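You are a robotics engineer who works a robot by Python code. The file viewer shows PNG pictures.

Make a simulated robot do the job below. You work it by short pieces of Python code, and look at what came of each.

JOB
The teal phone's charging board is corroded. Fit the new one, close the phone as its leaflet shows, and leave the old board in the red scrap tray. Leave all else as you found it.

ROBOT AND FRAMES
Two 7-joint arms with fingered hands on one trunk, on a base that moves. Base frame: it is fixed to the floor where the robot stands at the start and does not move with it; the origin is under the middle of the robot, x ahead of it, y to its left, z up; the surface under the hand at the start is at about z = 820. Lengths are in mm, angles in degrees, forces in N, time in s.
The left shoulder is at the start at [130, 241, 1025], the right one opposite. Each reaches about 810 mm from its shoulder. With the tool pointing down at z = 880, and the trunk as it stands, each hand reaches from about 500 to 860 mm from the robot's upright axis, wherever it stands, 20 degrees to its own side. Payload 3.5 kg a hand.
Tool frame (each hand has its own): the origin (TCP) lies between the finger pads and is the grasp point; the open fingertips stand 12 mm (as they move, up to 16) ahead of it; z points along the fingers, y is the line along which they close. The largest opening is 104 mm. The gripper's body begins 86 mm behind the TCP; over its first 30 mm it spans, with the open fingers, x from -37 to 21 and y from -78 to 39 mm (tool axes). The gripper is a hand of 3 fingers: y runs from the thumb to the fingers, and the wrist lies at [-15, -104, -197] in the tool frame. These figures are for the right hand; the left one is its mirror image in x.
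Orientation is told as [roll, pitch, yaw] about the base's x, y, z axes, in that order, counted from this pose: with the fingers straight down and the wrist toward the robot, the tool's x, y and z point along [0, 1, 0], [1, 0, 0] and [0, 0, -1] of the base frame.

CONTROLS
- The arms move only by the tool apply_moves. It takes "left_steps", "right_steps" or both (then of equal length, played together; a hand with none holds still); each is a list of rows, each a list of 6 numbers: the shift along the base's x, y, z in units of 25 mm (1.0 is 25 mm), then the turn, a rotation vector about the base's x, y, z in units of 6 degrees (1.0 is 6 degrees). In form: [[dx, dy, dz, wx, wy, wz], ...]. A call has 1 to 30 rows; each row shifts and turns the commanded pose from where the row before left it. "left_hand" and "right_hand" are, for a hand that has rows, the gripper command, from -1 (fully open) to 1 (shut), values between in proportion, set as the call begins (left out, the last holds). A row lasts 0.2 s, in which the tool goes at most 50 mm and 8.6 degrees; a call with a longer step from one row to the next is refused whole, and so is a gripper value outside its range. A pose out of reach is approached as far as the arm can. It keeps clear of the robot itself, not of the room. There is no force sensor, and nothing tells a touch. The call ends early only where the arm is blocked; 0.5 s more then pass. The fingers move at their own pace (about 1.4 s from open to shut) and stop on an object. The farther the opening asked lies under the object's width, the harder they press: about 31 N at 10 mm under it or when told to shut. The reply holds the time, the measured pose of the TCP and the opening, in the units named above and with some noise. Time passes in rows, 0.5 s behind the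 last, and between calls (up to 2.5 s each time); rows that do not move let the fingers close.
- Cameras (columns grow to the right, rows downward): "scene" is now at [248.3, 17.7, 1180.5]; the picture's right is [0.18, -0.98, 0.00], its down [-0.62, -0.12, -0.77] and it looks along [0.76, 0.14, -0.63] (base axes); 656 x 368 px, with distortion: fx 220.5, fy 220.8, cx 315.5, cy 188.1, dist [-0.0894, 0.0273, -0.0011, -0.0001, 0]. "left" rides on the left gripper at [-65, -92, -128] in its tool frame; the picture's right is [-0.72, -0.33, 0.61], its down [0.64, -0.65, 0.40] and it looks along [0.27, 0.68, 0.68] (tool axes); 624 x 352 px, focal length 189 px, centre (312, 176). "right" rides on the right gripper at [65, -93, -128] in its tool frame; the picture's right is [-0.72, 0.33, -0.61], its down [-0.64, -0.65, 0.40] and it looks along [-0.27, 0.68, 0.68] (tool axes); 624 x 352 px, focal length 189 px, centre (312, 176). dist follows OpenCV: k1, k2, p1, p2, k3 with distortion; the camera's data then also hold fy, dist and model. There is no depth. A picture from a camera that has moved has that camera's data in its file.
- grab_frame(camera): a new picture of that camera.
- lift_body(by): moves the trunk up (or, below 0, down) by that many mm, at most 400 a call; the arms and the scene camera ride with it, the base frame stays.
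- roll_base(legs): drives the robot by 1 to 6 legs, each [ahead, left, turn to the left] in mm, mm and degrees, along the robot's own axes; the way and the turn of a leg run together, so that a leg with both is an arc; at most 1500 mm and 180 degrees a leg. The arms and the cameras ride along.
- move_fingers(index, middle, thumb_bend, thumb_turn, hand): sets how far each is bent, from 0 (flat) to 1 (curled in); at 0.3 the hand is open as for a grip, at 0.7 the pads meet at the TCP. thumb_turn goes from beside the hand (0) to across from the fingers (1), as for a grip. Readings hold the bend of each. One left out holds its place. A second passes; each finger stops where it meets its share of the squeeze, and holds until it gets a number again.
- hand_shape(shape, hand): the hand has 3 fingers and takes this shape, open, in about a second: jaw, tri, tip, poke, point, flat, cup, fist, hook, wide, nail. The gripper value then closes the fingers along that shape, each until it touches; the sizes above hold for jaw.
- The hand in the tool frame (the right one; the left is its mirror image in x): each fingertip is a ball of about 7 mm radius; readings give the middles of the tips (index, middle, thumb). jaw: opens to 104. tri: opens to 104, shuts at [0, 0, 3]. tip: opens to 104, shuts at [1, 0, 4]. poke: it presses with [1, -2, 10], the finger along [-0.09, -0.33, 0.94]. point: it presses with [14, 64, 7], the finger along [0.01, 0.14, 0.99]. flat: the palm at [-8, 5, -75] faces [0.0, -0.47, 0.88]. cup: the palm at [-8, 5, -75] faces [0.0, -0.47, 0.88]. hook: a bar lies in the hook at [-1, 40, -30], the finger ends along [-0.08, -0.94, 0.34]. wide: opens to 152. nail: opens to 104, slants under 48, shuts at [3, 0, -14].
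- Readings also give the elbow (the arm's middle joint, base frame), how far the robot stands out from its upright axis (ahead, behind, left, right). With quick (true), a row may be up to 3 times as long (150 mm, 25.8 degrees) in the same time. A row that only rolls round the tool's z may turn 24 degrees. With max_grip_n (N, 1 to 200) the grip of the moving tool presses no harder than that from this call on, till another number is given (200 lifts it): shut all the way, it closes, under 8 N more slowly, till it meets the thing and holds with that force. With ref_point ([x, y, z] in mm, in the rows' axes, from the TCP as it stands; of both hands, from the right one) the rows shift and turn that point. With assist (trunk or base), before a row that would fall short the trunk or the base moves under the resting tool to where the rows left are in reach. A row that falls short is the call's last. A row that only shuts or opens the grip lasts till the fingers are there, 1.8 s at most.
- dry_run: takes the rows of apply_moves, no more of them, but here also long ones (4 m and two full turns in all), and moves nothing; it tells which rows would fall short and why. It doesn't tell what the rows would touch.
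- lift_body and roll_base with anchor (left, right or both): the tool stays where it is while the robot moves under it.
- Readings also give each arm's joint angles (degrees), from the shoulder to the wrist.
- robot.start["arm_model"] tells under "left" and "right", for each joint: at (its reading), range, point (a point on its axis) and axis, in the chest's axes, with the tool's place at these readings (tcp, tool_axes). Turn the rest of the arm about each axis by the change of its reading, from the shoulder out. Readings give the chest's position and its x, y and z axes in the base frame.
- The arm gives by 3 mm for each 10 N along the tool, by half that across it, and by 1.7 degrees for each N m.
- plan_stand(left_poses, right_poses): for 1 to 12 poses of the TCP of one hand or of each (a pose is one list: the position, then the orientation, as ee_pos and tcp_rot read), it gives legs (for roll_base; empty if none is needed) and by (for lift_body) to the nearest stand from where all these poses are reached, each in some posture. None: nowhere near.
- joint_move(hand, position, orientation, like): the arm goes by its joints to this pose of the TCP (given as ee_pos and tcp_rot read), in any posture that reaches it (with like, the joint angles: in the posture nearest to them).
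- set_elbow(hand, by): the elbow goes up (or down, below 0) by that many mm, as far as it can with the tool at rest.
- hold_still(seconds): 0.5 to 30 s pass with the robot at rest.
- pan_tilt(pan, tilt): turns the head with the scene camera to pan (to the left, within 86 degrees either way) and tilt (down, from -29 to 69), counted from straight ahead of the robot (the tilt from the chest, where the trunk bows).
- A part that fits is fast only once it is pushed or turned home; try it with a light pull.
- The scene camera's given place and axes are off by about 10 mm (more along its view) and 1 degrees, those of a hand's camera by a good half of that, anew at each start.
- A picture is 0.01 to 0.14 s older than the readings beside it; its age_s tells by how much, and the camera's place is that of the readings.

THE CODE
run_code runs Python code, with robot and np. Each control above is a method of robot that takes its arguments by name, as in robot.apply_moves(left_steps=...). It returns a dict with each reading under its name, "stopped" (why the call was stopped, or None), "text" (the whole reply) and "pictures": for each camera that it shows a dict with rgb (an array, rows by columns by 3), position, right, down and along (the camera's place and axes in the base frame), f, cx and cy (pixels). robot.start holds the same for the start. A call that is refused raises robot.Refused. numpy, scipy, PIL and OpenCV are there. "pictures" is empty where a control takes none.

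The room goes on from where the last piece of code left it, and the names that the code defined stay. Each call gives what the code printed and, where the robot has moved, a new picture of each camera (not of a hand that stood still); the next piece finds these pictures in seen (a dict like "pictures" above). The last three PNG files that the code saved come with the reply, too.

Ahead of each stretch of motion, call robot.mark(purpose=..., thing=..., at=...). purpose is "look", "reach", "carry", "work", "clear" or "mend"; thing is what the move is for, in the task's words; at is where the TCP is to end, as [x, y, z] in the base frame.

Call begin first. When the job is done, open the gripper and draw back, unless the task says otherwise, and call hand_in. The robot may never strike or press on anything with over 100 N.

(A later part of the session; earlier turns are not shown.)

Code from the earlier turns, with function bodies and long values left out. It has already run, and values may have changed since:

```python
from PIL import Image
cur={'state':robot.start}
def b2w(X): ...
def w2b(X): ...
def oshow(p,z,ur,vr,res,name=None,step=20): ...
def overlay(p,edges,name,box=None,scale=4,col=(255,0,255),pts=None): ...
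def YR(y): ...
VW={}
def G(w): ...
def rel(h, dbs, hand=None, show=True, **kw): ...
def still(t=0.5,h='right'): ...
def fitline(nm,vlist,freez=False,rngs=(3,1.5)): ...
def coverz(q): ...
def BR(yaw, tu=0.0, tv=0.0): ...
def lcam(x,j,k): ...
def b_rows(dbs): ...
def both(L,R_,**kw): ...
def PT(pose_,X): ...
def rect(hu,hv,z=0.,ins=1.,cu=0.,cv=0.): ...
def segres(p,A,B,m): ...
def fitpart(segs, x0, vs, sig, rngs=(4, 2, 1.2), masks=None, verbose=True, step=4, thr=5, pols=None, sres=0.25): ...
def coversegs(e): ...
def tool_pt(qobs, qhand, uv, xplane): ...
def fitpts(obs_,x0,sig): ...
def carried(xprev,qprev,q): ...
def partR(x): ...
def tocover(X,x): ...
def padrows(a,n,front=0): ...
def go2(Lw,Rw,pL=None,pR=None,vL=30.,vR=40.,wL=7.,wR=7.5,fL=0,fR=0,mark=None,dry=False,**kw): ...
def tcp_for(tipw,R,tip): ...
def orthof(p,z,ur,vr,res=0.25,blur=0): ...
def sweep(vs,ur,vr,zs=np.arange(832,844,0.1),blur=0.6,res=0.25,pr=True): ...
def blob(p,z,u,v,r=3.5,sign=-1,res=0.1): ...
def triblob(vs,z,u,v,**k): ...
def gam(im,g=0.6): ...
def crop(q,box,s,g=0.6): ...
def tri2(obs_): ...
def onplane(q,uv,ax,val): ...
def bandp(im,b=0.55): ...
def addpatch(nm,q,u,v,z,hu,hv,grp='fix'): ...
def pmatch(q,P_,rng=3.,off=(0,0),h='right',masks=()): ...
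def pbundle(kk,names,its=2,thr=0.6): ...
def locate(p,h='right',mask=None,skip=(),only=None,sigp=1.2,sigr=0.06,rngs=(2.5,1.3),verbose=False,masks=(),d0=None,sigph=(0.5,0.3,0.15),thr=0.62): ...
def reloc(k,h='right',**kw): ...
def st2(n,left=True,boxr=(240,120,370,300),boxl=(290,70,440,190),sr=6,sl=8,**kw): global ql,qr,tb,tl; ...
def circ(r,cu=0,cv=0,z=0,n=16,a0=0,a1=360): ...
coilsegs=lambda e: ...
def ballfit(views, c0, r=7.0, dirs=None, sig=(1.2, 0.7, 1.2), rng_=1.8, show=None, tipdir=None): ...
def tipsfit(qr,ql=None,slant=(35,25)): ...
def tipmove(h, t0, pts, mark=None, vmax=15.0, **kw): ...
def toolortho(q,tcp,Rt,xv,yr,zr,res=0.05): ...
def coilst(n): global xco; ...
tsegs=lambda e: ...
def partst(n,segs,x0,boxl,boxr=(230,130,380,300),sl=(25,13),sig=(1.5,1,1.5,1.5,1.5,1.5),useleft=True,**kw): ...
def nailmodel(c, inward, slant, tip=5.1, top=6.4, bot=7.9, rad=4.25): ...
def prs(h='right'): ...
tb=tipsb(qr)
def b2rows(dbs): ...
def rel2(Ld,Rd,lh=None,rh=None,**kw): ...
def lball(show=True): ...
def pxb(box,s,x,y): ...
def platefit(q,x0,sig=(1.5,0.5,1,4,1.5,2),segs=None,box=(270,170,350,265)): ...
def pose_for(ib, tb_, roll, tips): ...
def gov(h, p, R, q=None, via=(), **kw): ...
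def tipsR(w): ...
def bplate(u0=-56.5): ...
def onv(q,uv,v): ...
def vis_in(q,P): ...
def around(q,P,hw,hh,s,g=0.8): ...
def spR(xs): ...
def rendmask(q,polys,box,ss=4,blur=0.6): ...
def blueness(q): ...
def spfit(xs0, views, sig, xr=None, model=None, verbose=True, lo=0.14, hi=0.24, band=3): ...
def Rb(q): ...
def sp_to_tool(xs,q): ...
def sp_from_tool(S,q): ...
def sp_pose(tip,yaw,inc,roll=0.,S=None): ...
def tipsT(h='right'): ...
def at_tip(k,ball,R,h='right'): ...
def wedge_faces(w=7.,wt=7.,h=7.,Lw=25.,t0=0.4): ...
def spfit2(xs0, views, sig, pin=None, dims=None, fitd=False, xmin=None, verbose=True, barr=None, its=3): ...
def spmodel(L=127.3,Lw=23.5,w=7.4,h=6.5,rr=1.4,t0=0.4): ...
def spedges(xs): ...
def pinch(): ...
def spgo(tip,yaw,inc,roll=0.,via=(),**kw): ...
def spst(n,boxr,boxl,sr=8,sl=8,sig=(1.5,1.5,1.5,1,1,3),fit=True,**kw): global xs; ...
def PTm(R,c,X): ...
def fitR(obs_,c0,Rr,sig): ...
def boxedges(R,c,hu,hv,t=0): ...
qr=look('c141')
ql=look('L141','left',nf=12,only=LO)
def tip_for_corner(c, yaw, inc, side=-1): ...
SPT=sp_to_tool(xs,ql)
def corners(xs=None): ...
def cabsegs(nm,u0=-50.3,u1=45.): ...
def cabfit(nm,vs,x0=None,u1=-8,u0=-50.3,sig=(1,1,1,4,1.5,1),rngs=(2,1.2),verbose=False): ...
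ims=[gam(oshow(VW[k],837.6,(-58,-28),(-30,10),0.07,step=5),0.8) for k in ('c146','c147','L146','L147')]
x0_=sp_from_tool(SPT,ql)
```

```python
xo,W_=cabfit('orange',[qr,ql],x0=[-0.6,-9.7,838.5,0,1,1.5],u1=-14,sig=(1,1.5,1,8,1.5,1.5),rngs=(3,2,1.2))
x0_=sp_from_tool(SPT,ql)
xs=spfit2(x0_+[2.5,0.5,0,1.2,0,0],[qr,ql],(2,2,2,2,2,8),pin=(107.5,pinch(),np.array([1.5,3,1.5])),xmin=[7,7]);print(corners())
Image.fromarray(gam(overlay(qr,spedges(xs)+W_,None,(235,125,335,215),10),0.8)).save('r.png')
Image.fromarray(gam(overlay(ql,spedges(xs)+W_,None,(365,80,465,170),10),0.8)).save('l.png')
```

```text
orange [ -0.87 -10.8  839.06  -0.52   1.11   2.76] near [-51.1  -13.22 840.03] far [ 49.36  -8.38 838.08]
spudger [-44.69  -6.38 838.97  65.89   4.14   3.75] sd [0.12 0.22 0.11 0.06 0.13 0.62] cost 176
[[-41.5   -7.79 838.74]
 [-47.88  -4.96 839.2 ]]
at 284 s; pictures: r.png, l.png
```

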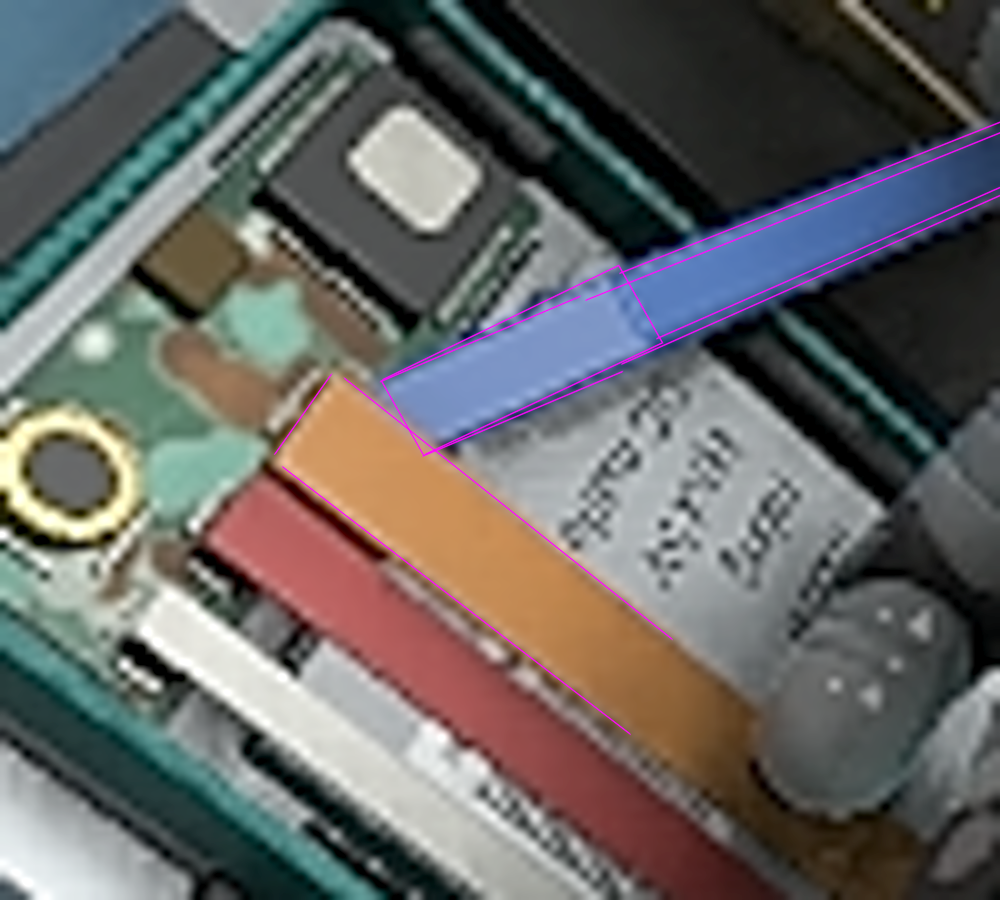

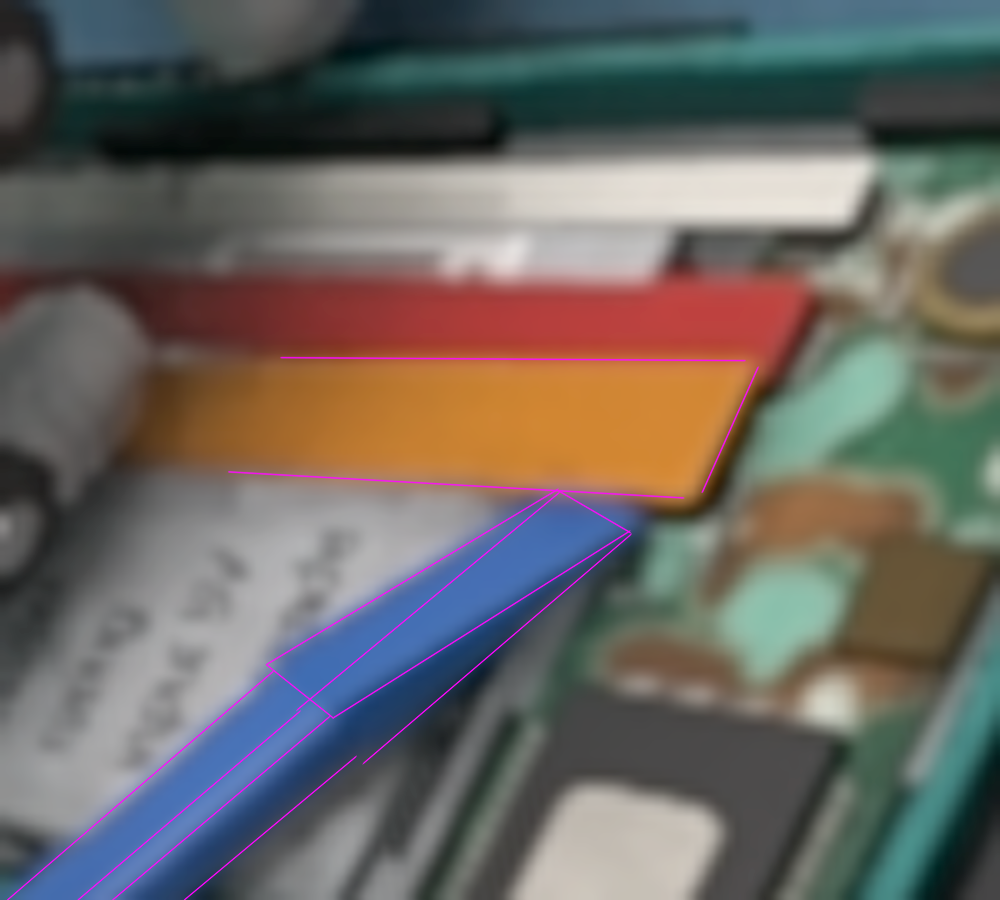

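```python
xs[:3]-=spR(xs)[:,0]*1.3;SPT=sp_to_tool(xs,ql);print(SPT[0].round(2),corners())
Lw=[sp_pose(tip_for_corner((-38,-9.3,838.6),70,4.5),70,4.5,2),sp_pose(tip_for_corner((-34.5,-9.6,838.4),90,4.5),90,4.5,0),sp_pose((-37.0,-12.5,838.3),98,4.5,0)]
Rw=[(qr['tcp']+[0,0,7],qr['Rt']),(b2w(np.array([-3,-13,841.])),BR(90))]
r=go2(Lw,Rw,pL=(ql['tcp'],ql['Rt']),pR=(qr['tcp'],qr['Rt']),vL=10,vR=6,wL=5.,mark=('work','orange cable','left'))
st2(149)
xs=sp_from_tool(SPT,ql);print(xs.round(2))
Image.fromarray(gam(overlay(qr,spedges(xs),None,(235,130,355,260),8),0.8)).save('r.png')
Image.fromarray(gam(overlay(ql,spedges(xs),None,(340,50,480,180),7),0.8)).save('l.png')
```

```text
[-105.07   -0.19    4.86] [[-42.03  -8.97 838.65]
 [-48.41  -6.15 839.1 ]]
t 286.3 stopped None
  left [575.4, 240.3, 849.7] [4.4, -3.5, 25.2] w 0.0 jaw q [113.6, 22.9, -91.1, 126.7, 57.7, -105.6, 106.0]
  right [655.1, 156.5, 840.8] [0.1, 0.0, 109.1] w 23.5 nail q [110.7, 29.9, -90.8, 90.8, 113.7, -59.5, -37.2]
   lines 165 patches ['scrNL', 'scrNR', 'tph_nr', 'bmod', 'binp'] ph [-0.19  0.06 -0.07] sd [0.13 0.12 0.14]
look c149 tcp(b) [ -1.21 -12.99 840.78] rpy [ 0.01 -0.04 89.9 ] | cam [ -0.02 -13.1  840.57] | read [  0.36 -14.43 840.8 ] d [-1.21 -0.36  0.14  0.04  0.01 -0.04]
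R tips [[-2.9, 6.4, 855.1], [-2.5, -33.1, 856.2]] w 23.5 [0.71, 0.93, 0.5, 1.0]
   lines 126 patches ['scrNL', 'scrNR', 'bmod', 'binp'] ph [ 0.16 -0.19  0.01] sd [0.14 0.18 0.12]
look L149 tcp(b) [-47.92  91.69 851.6 ] rpy [ 4.29 -3.41  5.91] | cam [-47.58  90.5  850.31] | read [-47.25  90.97 849.7 ] d [-0.79  1.03  1.27  0.   -0.01 -0.03]
L tip [-42.4  86.2 847.4] [-6.3, 4.7, 4.0]
[-36.61 -12.11 838.9   97.89   4.08  -0.46]
at 286 s; pictures: scene, right, left, r.png, l.png
```

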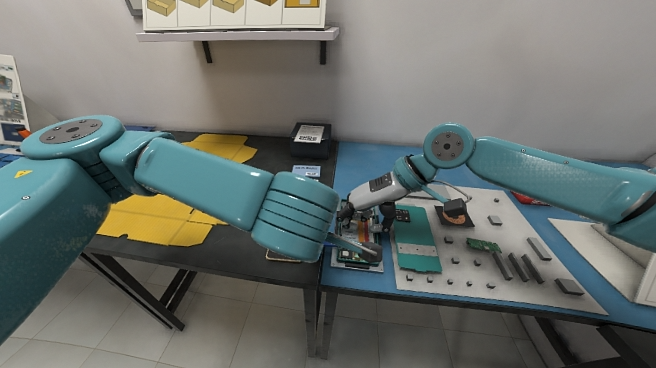

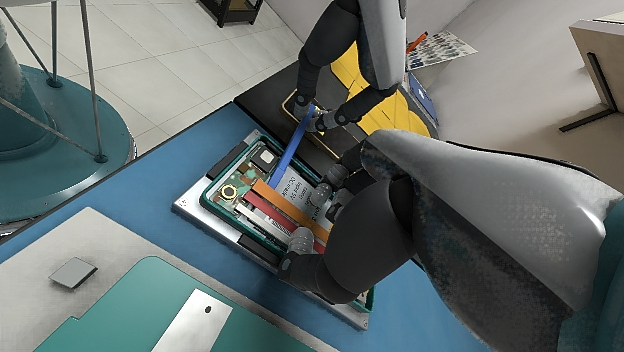

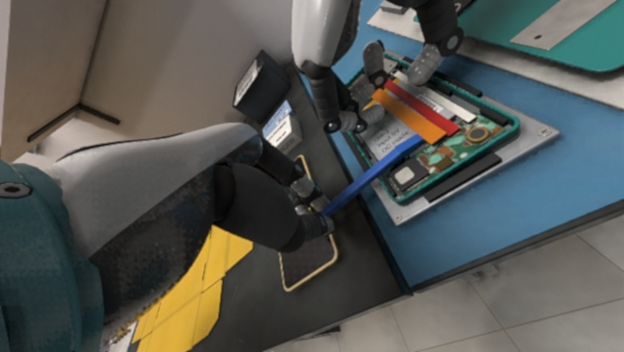

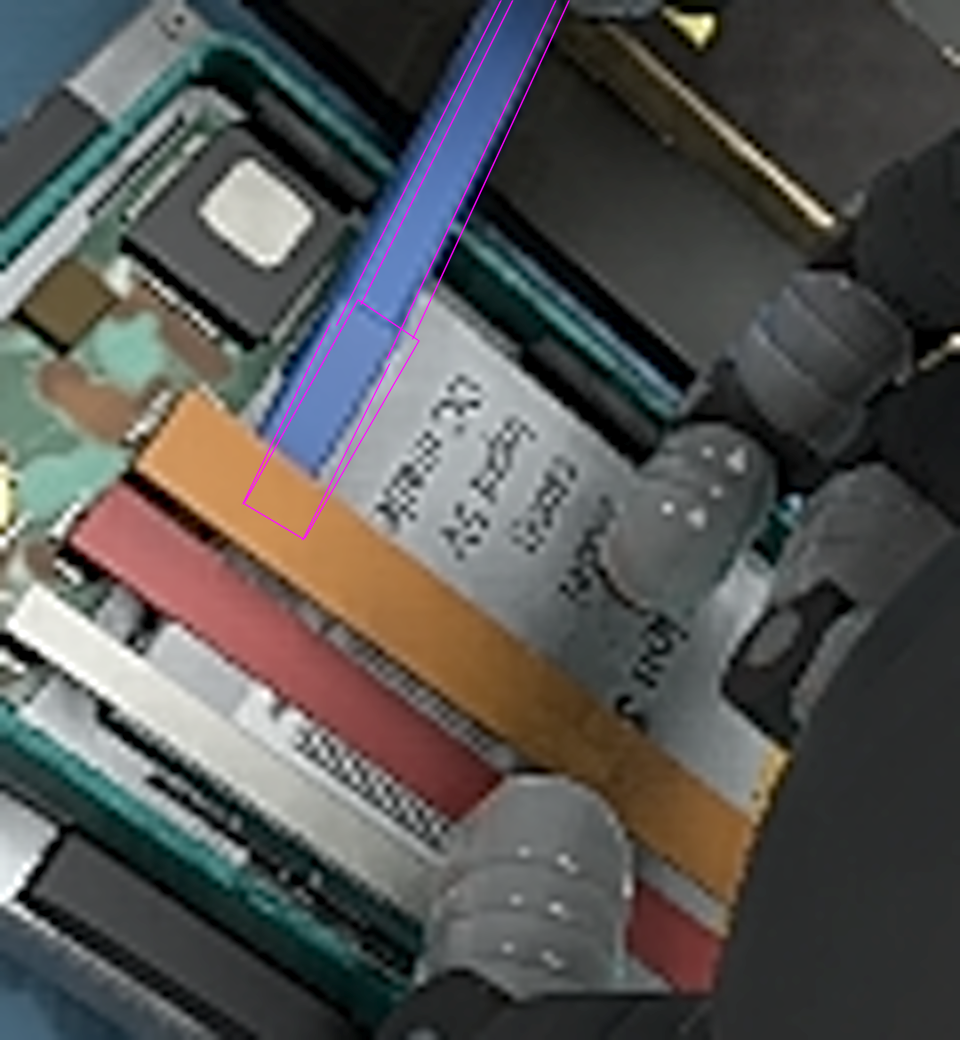

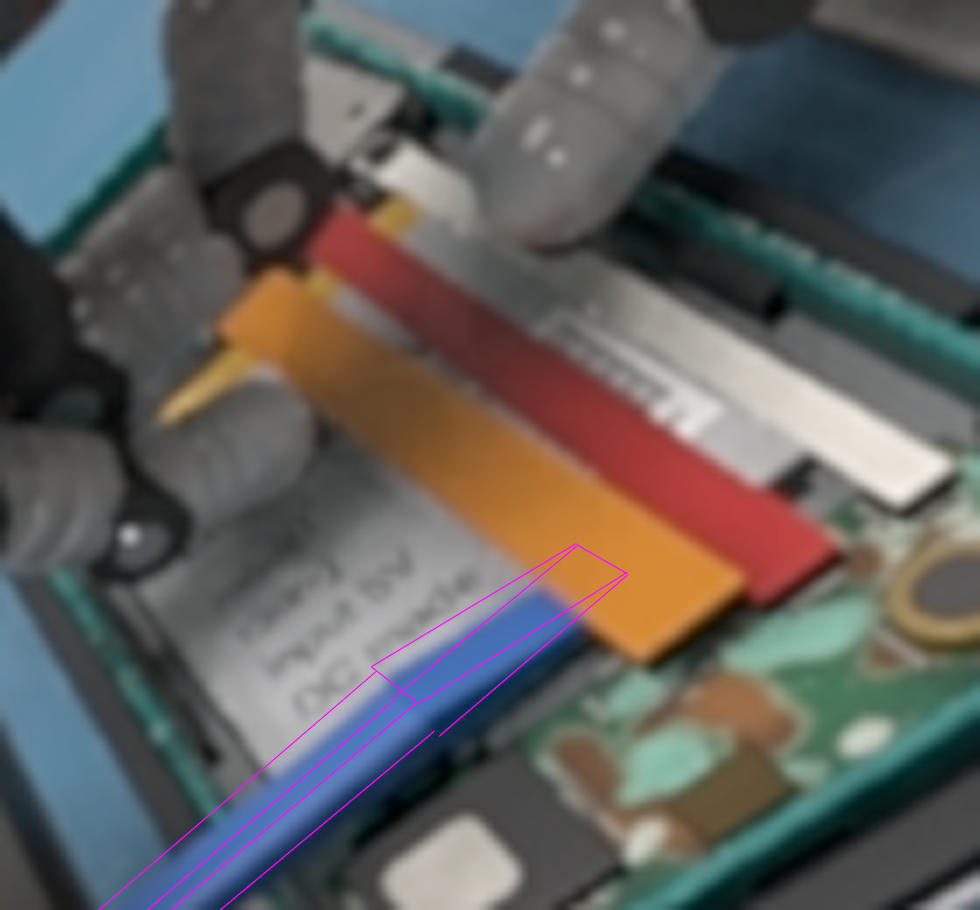

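```python
def cabst(nm,xo0,boxr,boxl,sr=8,sl=7,u1=-10,dsp=(0,0,0,0,0,0),sp=True,sig=(1,1.5,1.5,10,2,1.5)):
    global xs,xo,SPT
    xo,W_=cabfit(nm,[qr,ql],x0=xo0,u1=u1,sig=sig,rngs=(3,2,1.2))
    if sp:
        x0_=sp_from_tool(SPT,ql)+np.array(dsp)
        xs=spfit2(x0_,[qr,ql],(2,0.6,2,2,2,8),pin=(107.5,pinch(),np.array([1.5,3,1.5])),xmin=[11,11]);print(corners())
    E_=(spedges(xs) if sp else [])+W_
    Image.fromarray(gam(overlay(qr,E_,None,boxr,sr),0.8)).save('r.png');Image.fromarray(gam(overlay(ql,E_,None,boxl,sl),0.8)).save('l.png')
cabst('orange',[-0.9,-10.5,839.3,0,2,2.5],(235,130,355,260),(340,50,480,180),u1=0,dsp=(-2,0,0,-1,0,0))
```

```text
orange [ -0.57 -10.59 839.95  -1.41   1.04   2.22] near [-50.82 -12.54 840.86] far [ 49.69  -8.64 839.04]
spudger [-38.53 -11.48 837.87  96.9    4.51  -1.85] sd [0.1  0.31 0.19 0.12 0.24 0.62] cost 153
[[-35.06 -11.06 837.99]
 [-42.01 -11.89 837.76]]
at 286 s; pictures: r.png, l.png
```

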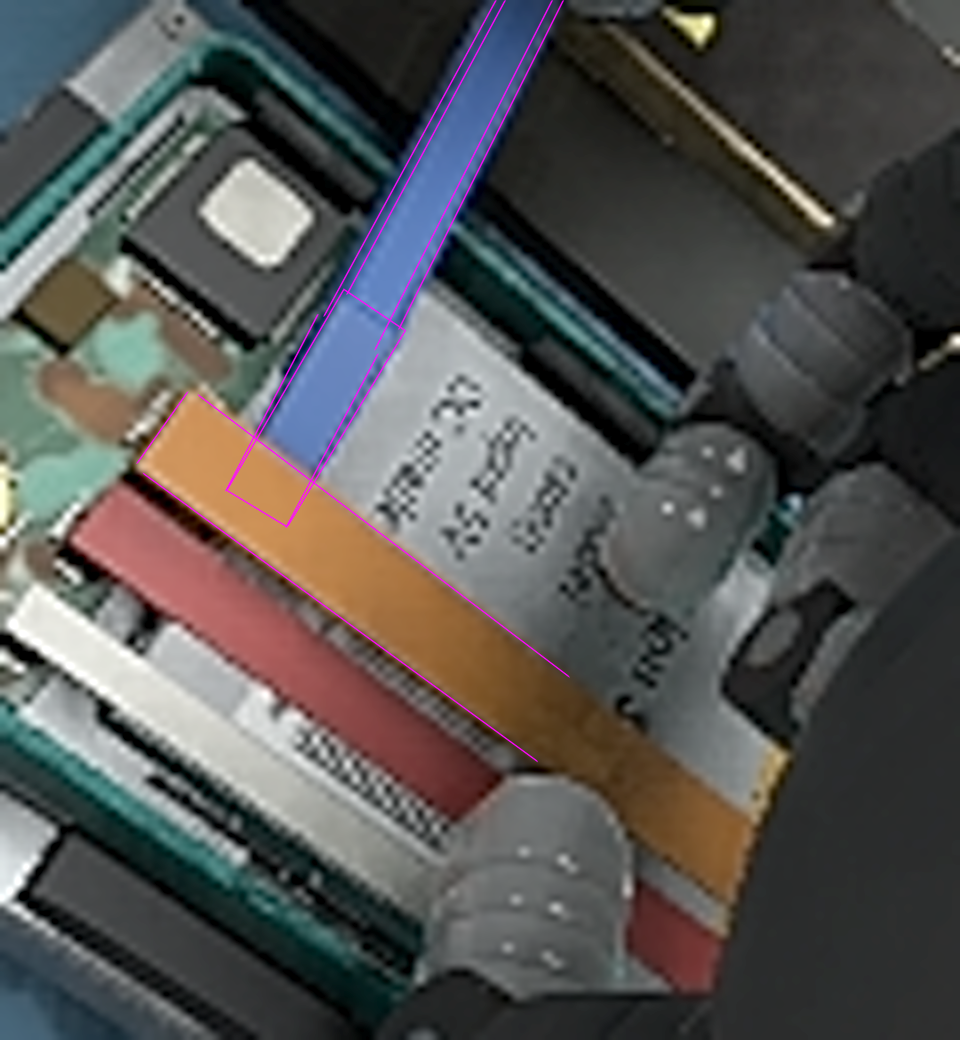

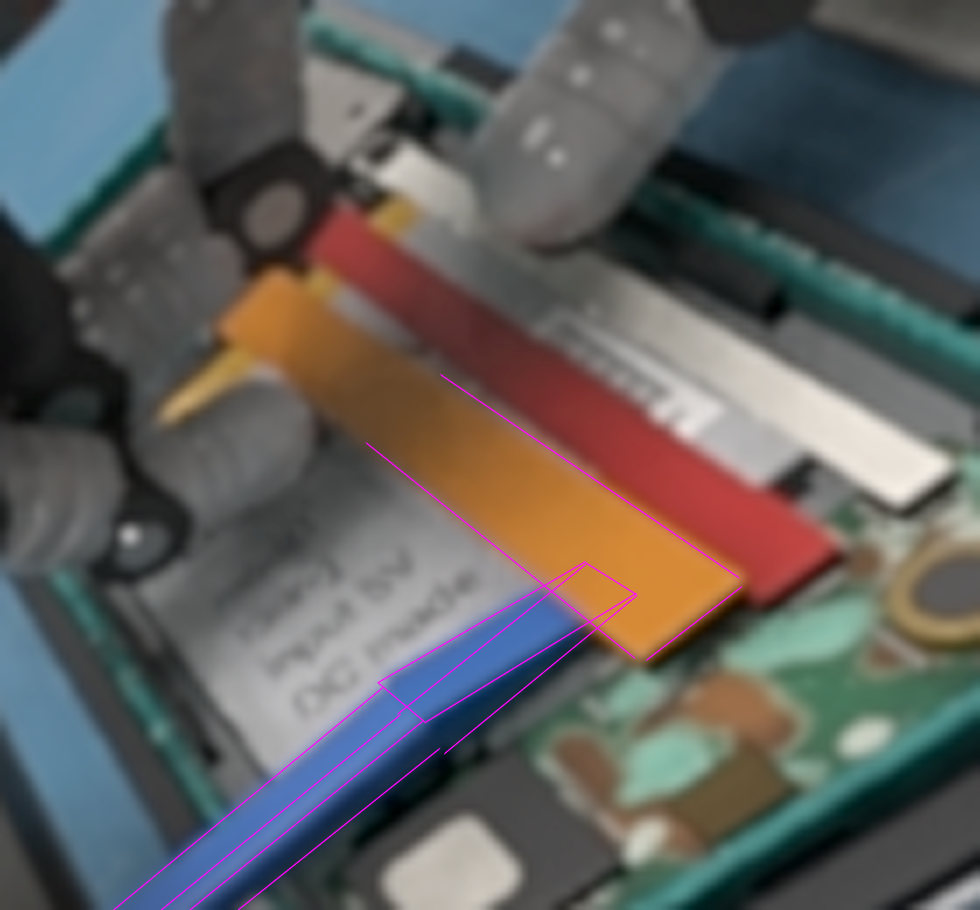

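```python
SPT=sp_to_tool(xs,ql)
robot.mark(purpose='reach',thing='orange cable',at=[float(v) for v in b2w(np.array([-3,-10.5,834.3]))])
rel2([(0,-0.6,1.5),(0,-0.4,2.5),(0,0,2.5),(0,0,1.5)],[(-1,1.5,-1),(-0.8,1.0,-2),(0,0,-2),(0,0,-1.4)])
st2(150)
cabst('orange',[-0.6,-10.8,843.6,0,6.8,2.3],(235,130,355,260),(340,50,480,180),u1=-8)
```

```text
t 287.6 [-48.08  90.72 858.6 ] [4.3, -3.5, 25.0] w 0.0 [[-6.3, 4.7, 4.0], [12.4, 5.2, 2.8], [0.7, -10.9, 2.6]] [0.7, 0.71, 0.67, 1.0]
t 287.6 [ -2.48 -11.95 832.7 ] [0.1, 0.0, 109.1] w 23.5 [[1.7, 19.4, -14.3], [-9.3, -3.4, -48.3], [1.3, -20.1, -15.4]] [0.71, 0.93, 0.5, 1.0]
   lines 167 patches ['scrNL', 'scrNR', 'tph_nr', 'bLi', 'binp'] ph [-0.18  0.08 -0.09] sd [0.13 0.11 0.12]
look c150 tcp(b) [ -3.58 -10.37 834.22] rpy [ 0.07 -0.05 89.92] | cam [ -2.61 -11.49 835.58] | read [ -2.48 -11.95 832.7 ] d [-1.44  0.65 -1.47  0.06 -0.   -0.09]
R tips [[-5.2, 9.0, 848.5], [-4.9, -30.5, 849.6]] w 23.5 [0.71, 0.93, 0.5, 1.0]
   lines 122 patches ['scrNL', 'scrNR', 'binp'] ph [ 0.2  -0.12  0.01] sd [0.15 0.19 0.14]
look L150 tcp(b) [-48.86  92.1  860.27] rpy [ 4.37 -3.33  5.84] | cam [-48.59  92.68 858.8 ] | read [-48.08  90.72 858.6 ] d [-0.12 -0.6   1.48 -0.02 -0.03 -0.  ]
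L tip [-43.3  86.7 856.1] [-6.3, 4.7, 4.0]
orange [ -0.15 -11.14 842.74  -0.24   3.97   1.84] near [-50.31 -12.75 846.22] far [ 50.    -9.53 839.25]
spudger [-42.15  -9.68 847.5   97.16   3.93  35.03] sd [0.07 0.3  0.13 0.12 0.23 0.86] cost 272
[[-39.32  -9.19 845.5 ]
 [-44.98 -10.18 849.51]]
at 288 s; pictures: scene, right, left, r.png, l.png
```

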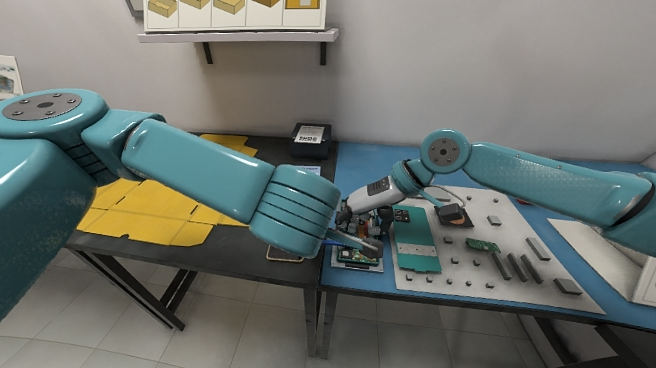

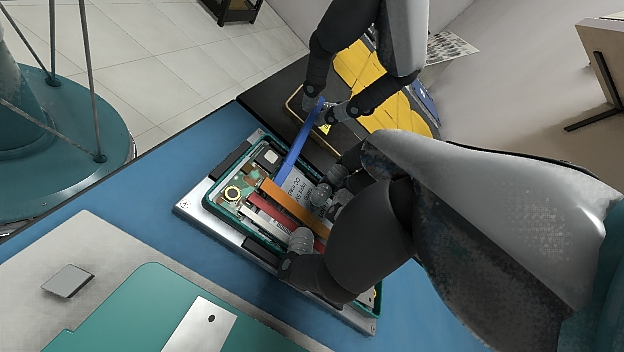

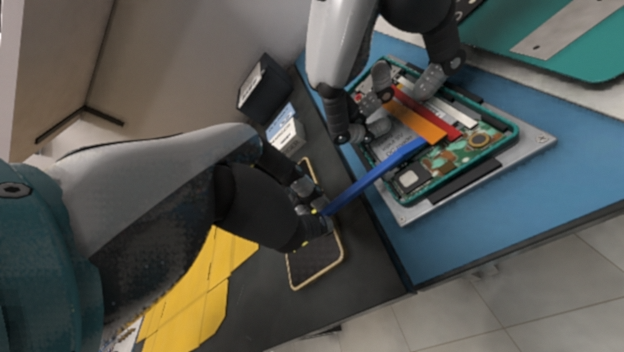

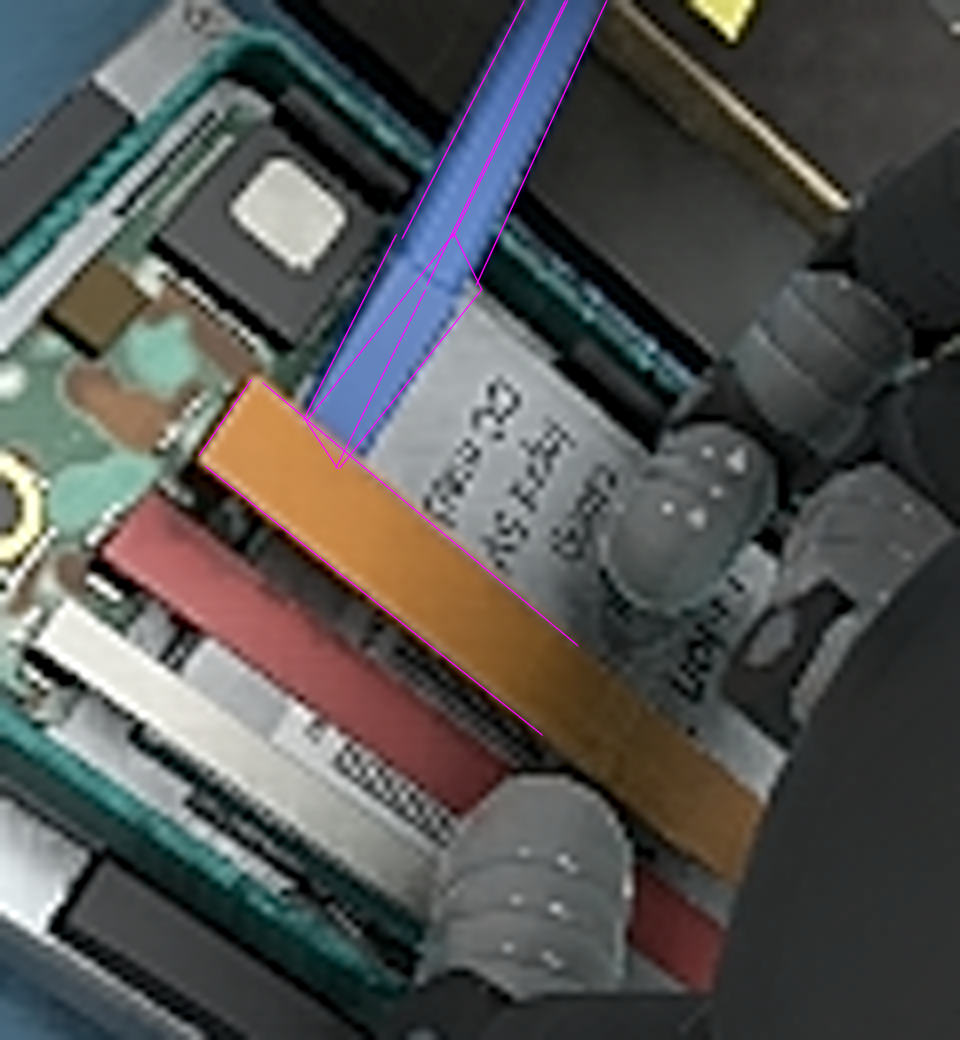

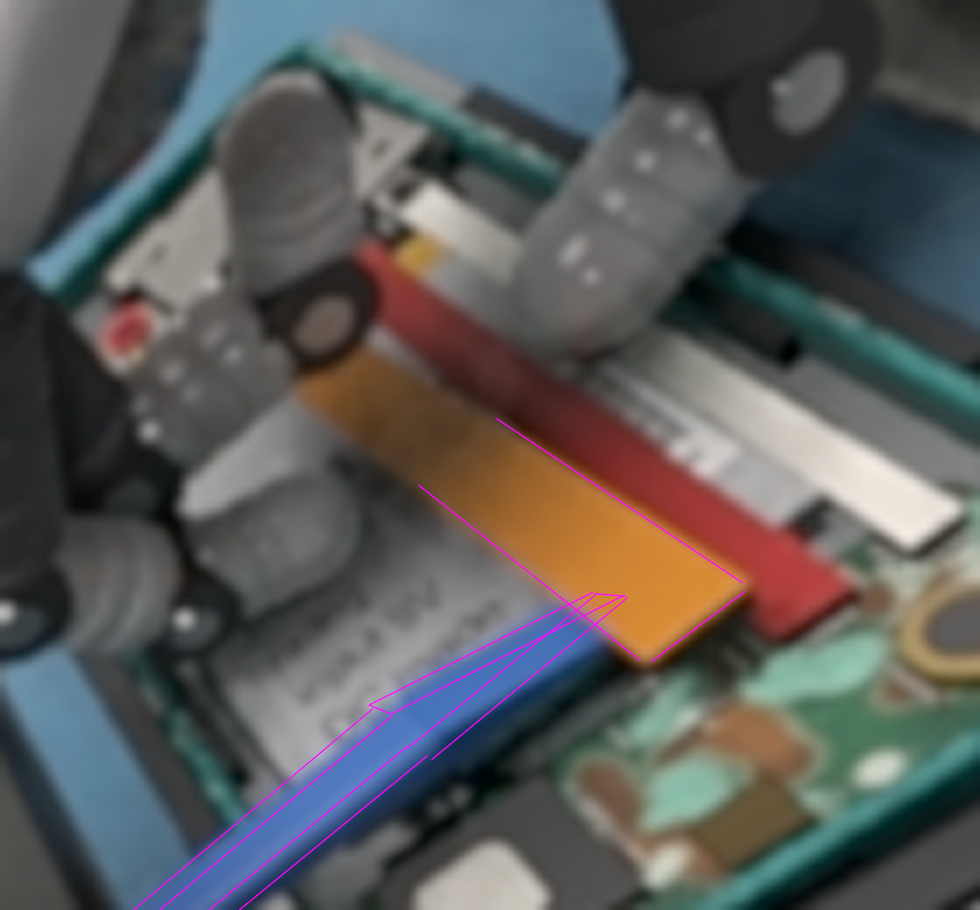

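```python
rel2([(0,-0.3,1.3),(0,-0.2,1.4)],[(0,-0.3,-0.4),(0,-0.2,-0.4)])
st2(151)
cabst('orange',[-0.2,-11.2,843.6,0,6.5,1.9],(235,130,355,260),(340,50,480,180),u1=-8,sp=False)
print('top at pinch',w2b(PT(xo,[tb[0][0]-xo[0],0,0])).round(1),tipsfit(qr,ql,(18,10)).round(1))
```

```text
t 288.2 [-47.67  90.05 861.5 ] [4.3, -3.5, 25.0] w 0.0 [[-6.3, 4.7, 4.0], [12.4, 5.2, 2.8], [0.7, -10.9, 2.6]] [0.7, 0.71, 0.67, 1.0]
t 288.2 [ -2.45 -11.86 832.7 ] [0.1, 0.0, 109.1] w 23.5 [[1.7, 19.4, -14.3], [-9.3, -3.4, -48.3], [1.3, -20.1, -15.4]] [0.71, 0.93, 0.5, 1.0]
   lines 169 patches ['scrNL', 'scrNR', 'tph_nr', 'bLi', 'binp'] ph [-0.18  0.09 -0.09] sd [0.12 0.11 0.12]
look c151 tcp(b) [ -3.4  -10.33 833.95] rpy [ 0.05 -0.04 89.91] | cam [ -2.58 -11.39 835.58] | read [ -2.45 -11.86 832.7 ] d [-1.33  0.64 -1.74  0.06 -0.01 -0.1 ]
R tips [[-5.1, 9.1, 848.3], [-4.7, -30.4, 849.3]] w 23.5 [0.71, 0.93, 0.5, 1.0]
   lines 123 patches ['scrNL', 'scrNR'] ph [0.05 0.35 0.  ] sd [0.15 0.2  0.14]
look L151 tcp(b) [-48.61  91.04 862.61] rpy [ 4.36 -3.37  5.8 ] | cam [-47.58  90.63 861.76] | read [-47.67  90.05 861.5 ] d [-1.02  0.02  0.86 -0.    0.01  0.03]
L tip [-43.1  85.6 858.4] [-6.3, 4.7, 4.0]
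orange [  0.17 -12.03 843.97   0.01   5.45   2.75] near [-49.85 -14.43 848.75] far [ 50.18  -9.63 839.19]
top at pinch [[ -5.  -12.3 844.5]] [[ -5.4   7.8 847.8]
 [ -5.2 -30.2 849. ]]
at 288 s; pictures: scene, r.png, l.png
```

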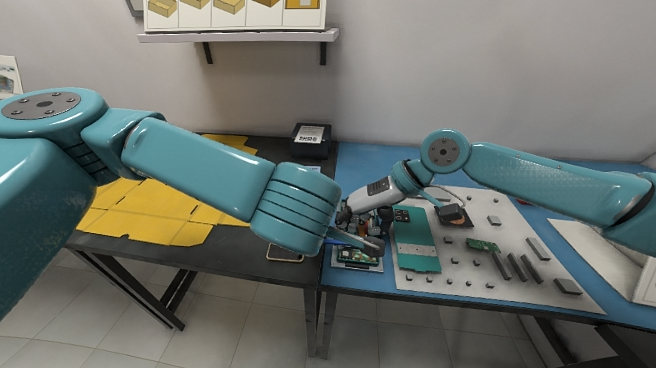

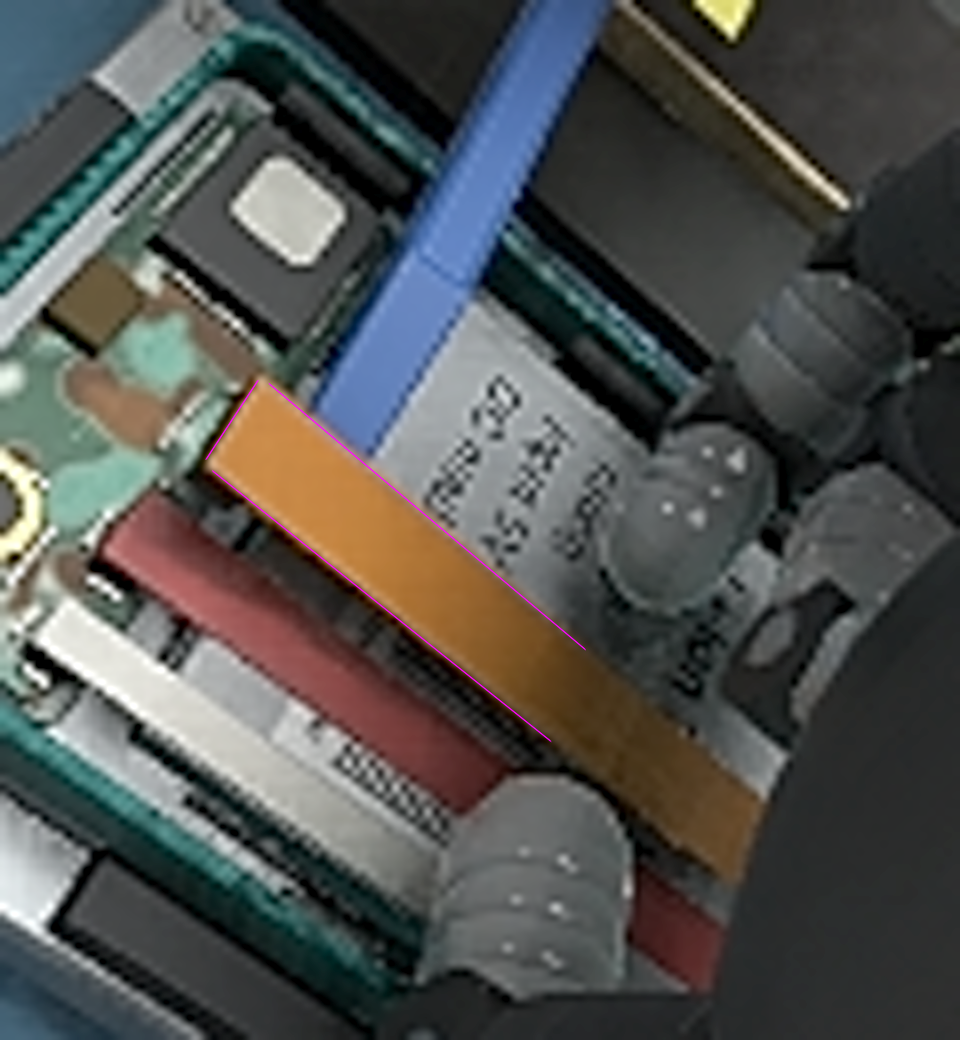

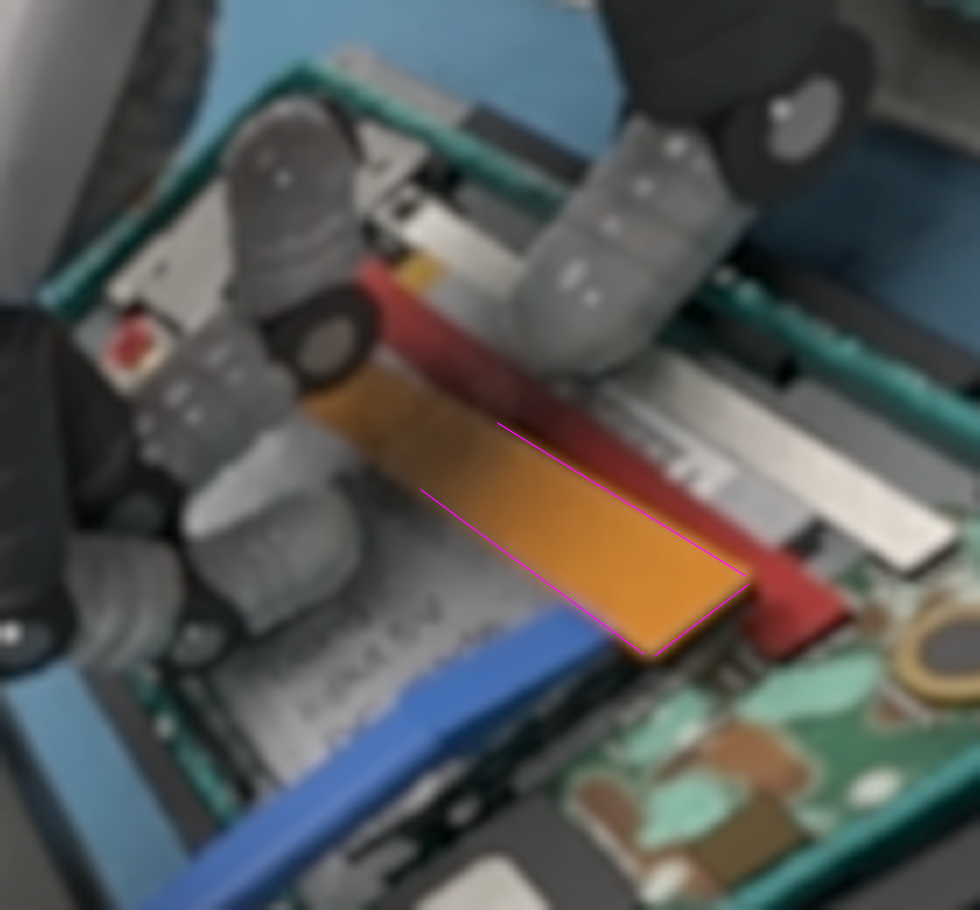

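```python
rel('right',[(0,-0.7,0.3)])
rel('right',[(0,0,0)],hand=G(2.5),max_grip_n=4)
still(0.6)
st2(152)
cabst('orange',xo,(235,130,355,260),(340,50,480,180),u1=-14,sp=False)
print('top at pinch',w2b(PT(xo,[tb[0][0]-xo[0],0,0])).round(1))
```

```text
t 288.8 stop None [ -3.24 -12.32 834.2 ] [0.1, 0.0, 109.1] w 23.5 [[1.7, 19.4, -14.3], [-9.3, -3.4, -48.3], [1.3, -20.1, -15.4]]
t 290.5 stop None [ -2.77 -12.17 832.8 ] [0.1, 0.0, 109.1] w 5.2 [[4.1, 8.7, -13.3], [-8.6, -4.2, -51.0], [2.9, -11.8, -14.5]]
t 291.1 [ -2.89 -12.23 832.7 ] [0.1, 0.0, 109.1] w 5.1 [[4.1, 8.7, -13.3], [-9.4, -3.9, -53.8], [2.9, -11.8, -14.5]] [0.75, 0.98, 0.5, 1.0]
   lines 171 patches ['scrNL', 'scrNR', 'tph_nr', 'binp'] ph [-0.26 -0.04 -0.09] sd [0.12 0.11 0.12]
look c152 tcp(b) [ -3.97 -11.38 833.3 ] rpy [ 0.08 -0.04 89.87] | cam [ -3.33 -11.47 832.51] | read [ -2.89 -12.23 832.7 ] d [-0.66 -0.2   0.74  0.04  0.01 -0.03]
R tips [[-8.0, -2.7, 846.6], [-6.9, -23.2, 847.8]] w 5.1 [0.75, 0.98, 0.5, 1.0]
   lines 125 patches ['scrNL', 'scrNR', 'binp'] ph [ 0.02 -0.38 -0.  ] sd [0.15 0.19 0.14]
look L152 tcp(b) [-48.51  91.3  862.49] rpy [ 4.32 -3.37  5.79] | cam [-47.49  90.88 861.64] | read [-47.51  90.21 861.4 ] d [-1.06  0.07  0.89 -0.02  0.    0.03]
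L tip [-43.4  85.9 858.8] [-6.2, 4.3, 3.5]
orange [ -1.07 -13.48 844.2    3.69   4.75   1.04] near [-51.19 -14.38 848.37] far [ 49.05 -12.57 840.04]
top at pinch [[ -8.  -13.6 844.8]]
at 291 s; pictures: scene, right, r.png, l.png
```

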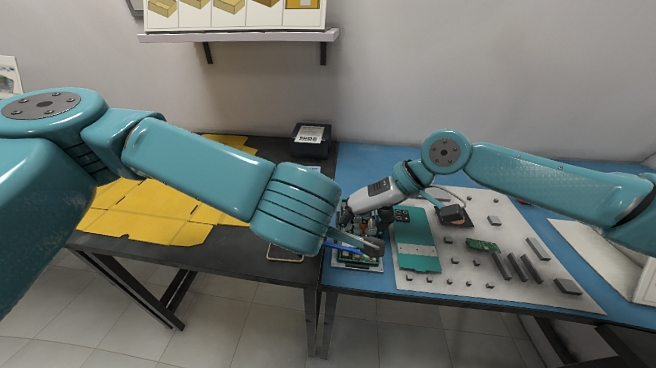

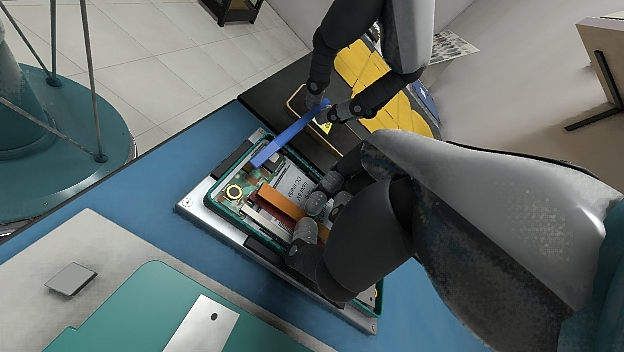

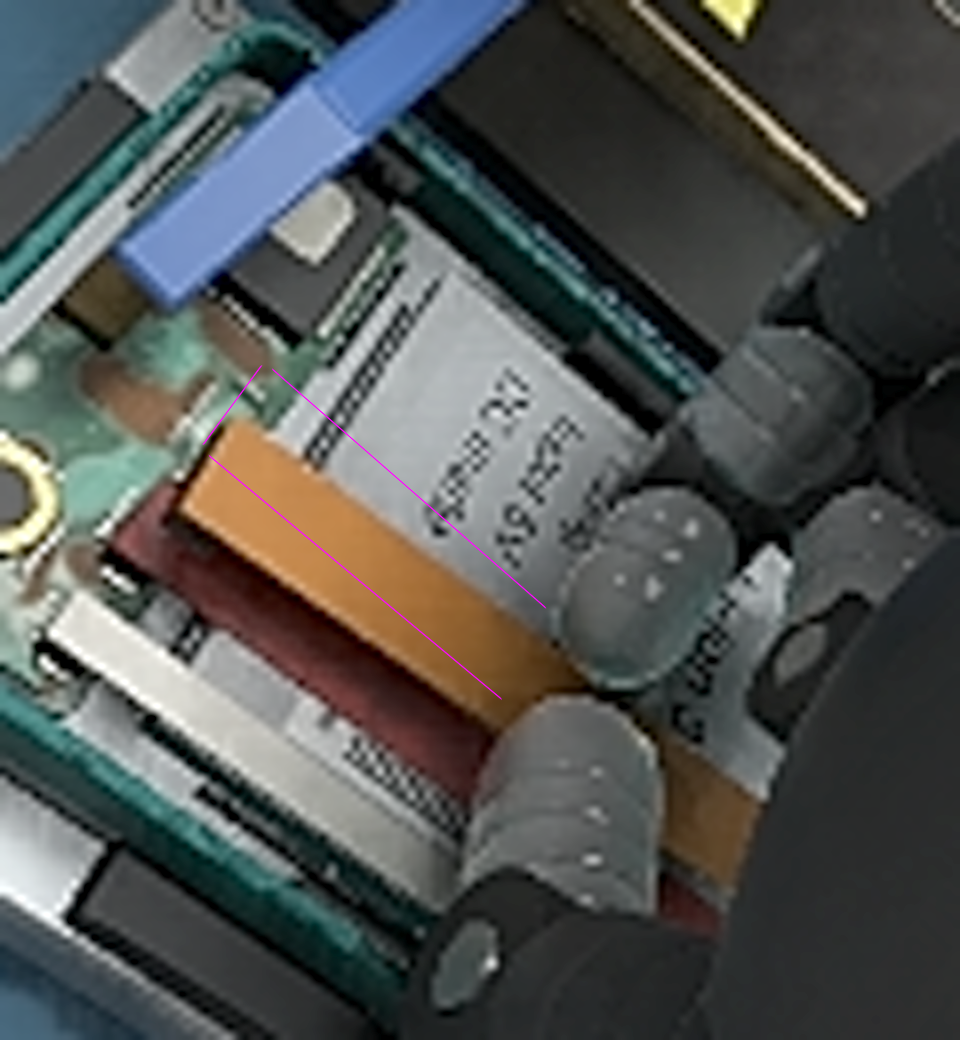

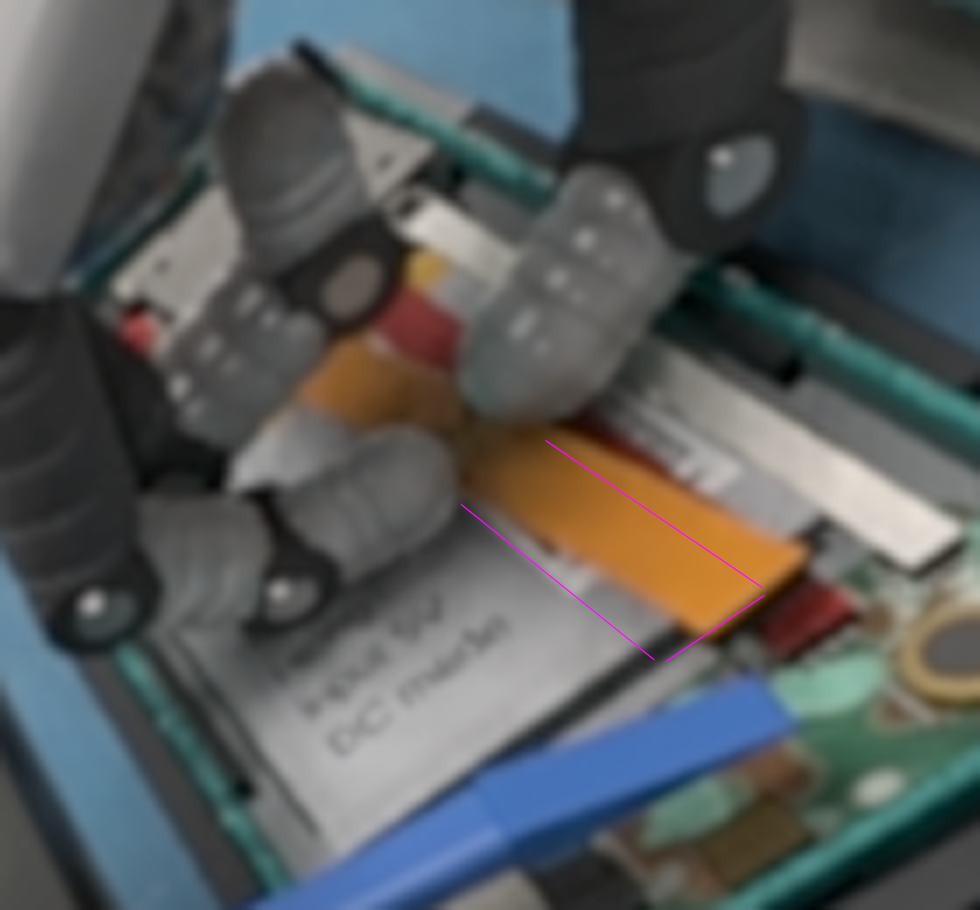

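```python
s=cur['state'];print(s['left_fingertips'],s['left_bend'],s['left_width'])
for k in ('c150','c151','c152'): print(VW[k]['state']['left_fingertips'])
Image.fromarray(np.hstack([crop(VW[k],(285,70,365,150),7,0.6) for k in ('c151','c152')])).save('r.png')
Image.fromarray(np.hstack([crop(VW[k],(275,170,355,250),7,0.6) for k in ('L151','L152')])).save('l.png')
```

```text
[[-6.2, 4.3, 3.5], [9.1, 7.6, 4.1], [2.9, -10.3, 1.8]] [0.71, 0.69, 0.67, 1.0] 1.0
[[-6.3, 4.7, 4.0], [12.4, 5.2, 2.8], [0.7, -10.9, 2.6]]
[[-6.3, 4.7, 4.0], [12.4, 5.2, 2.8], [0.7, -10.9, 2.6]]
[[-6.2, 4.3, 3.5], [9.1, 7.6, 4.1], [2.9, -10.3, 1.8]]
at 291 s; pictures: r.png, l.png
```

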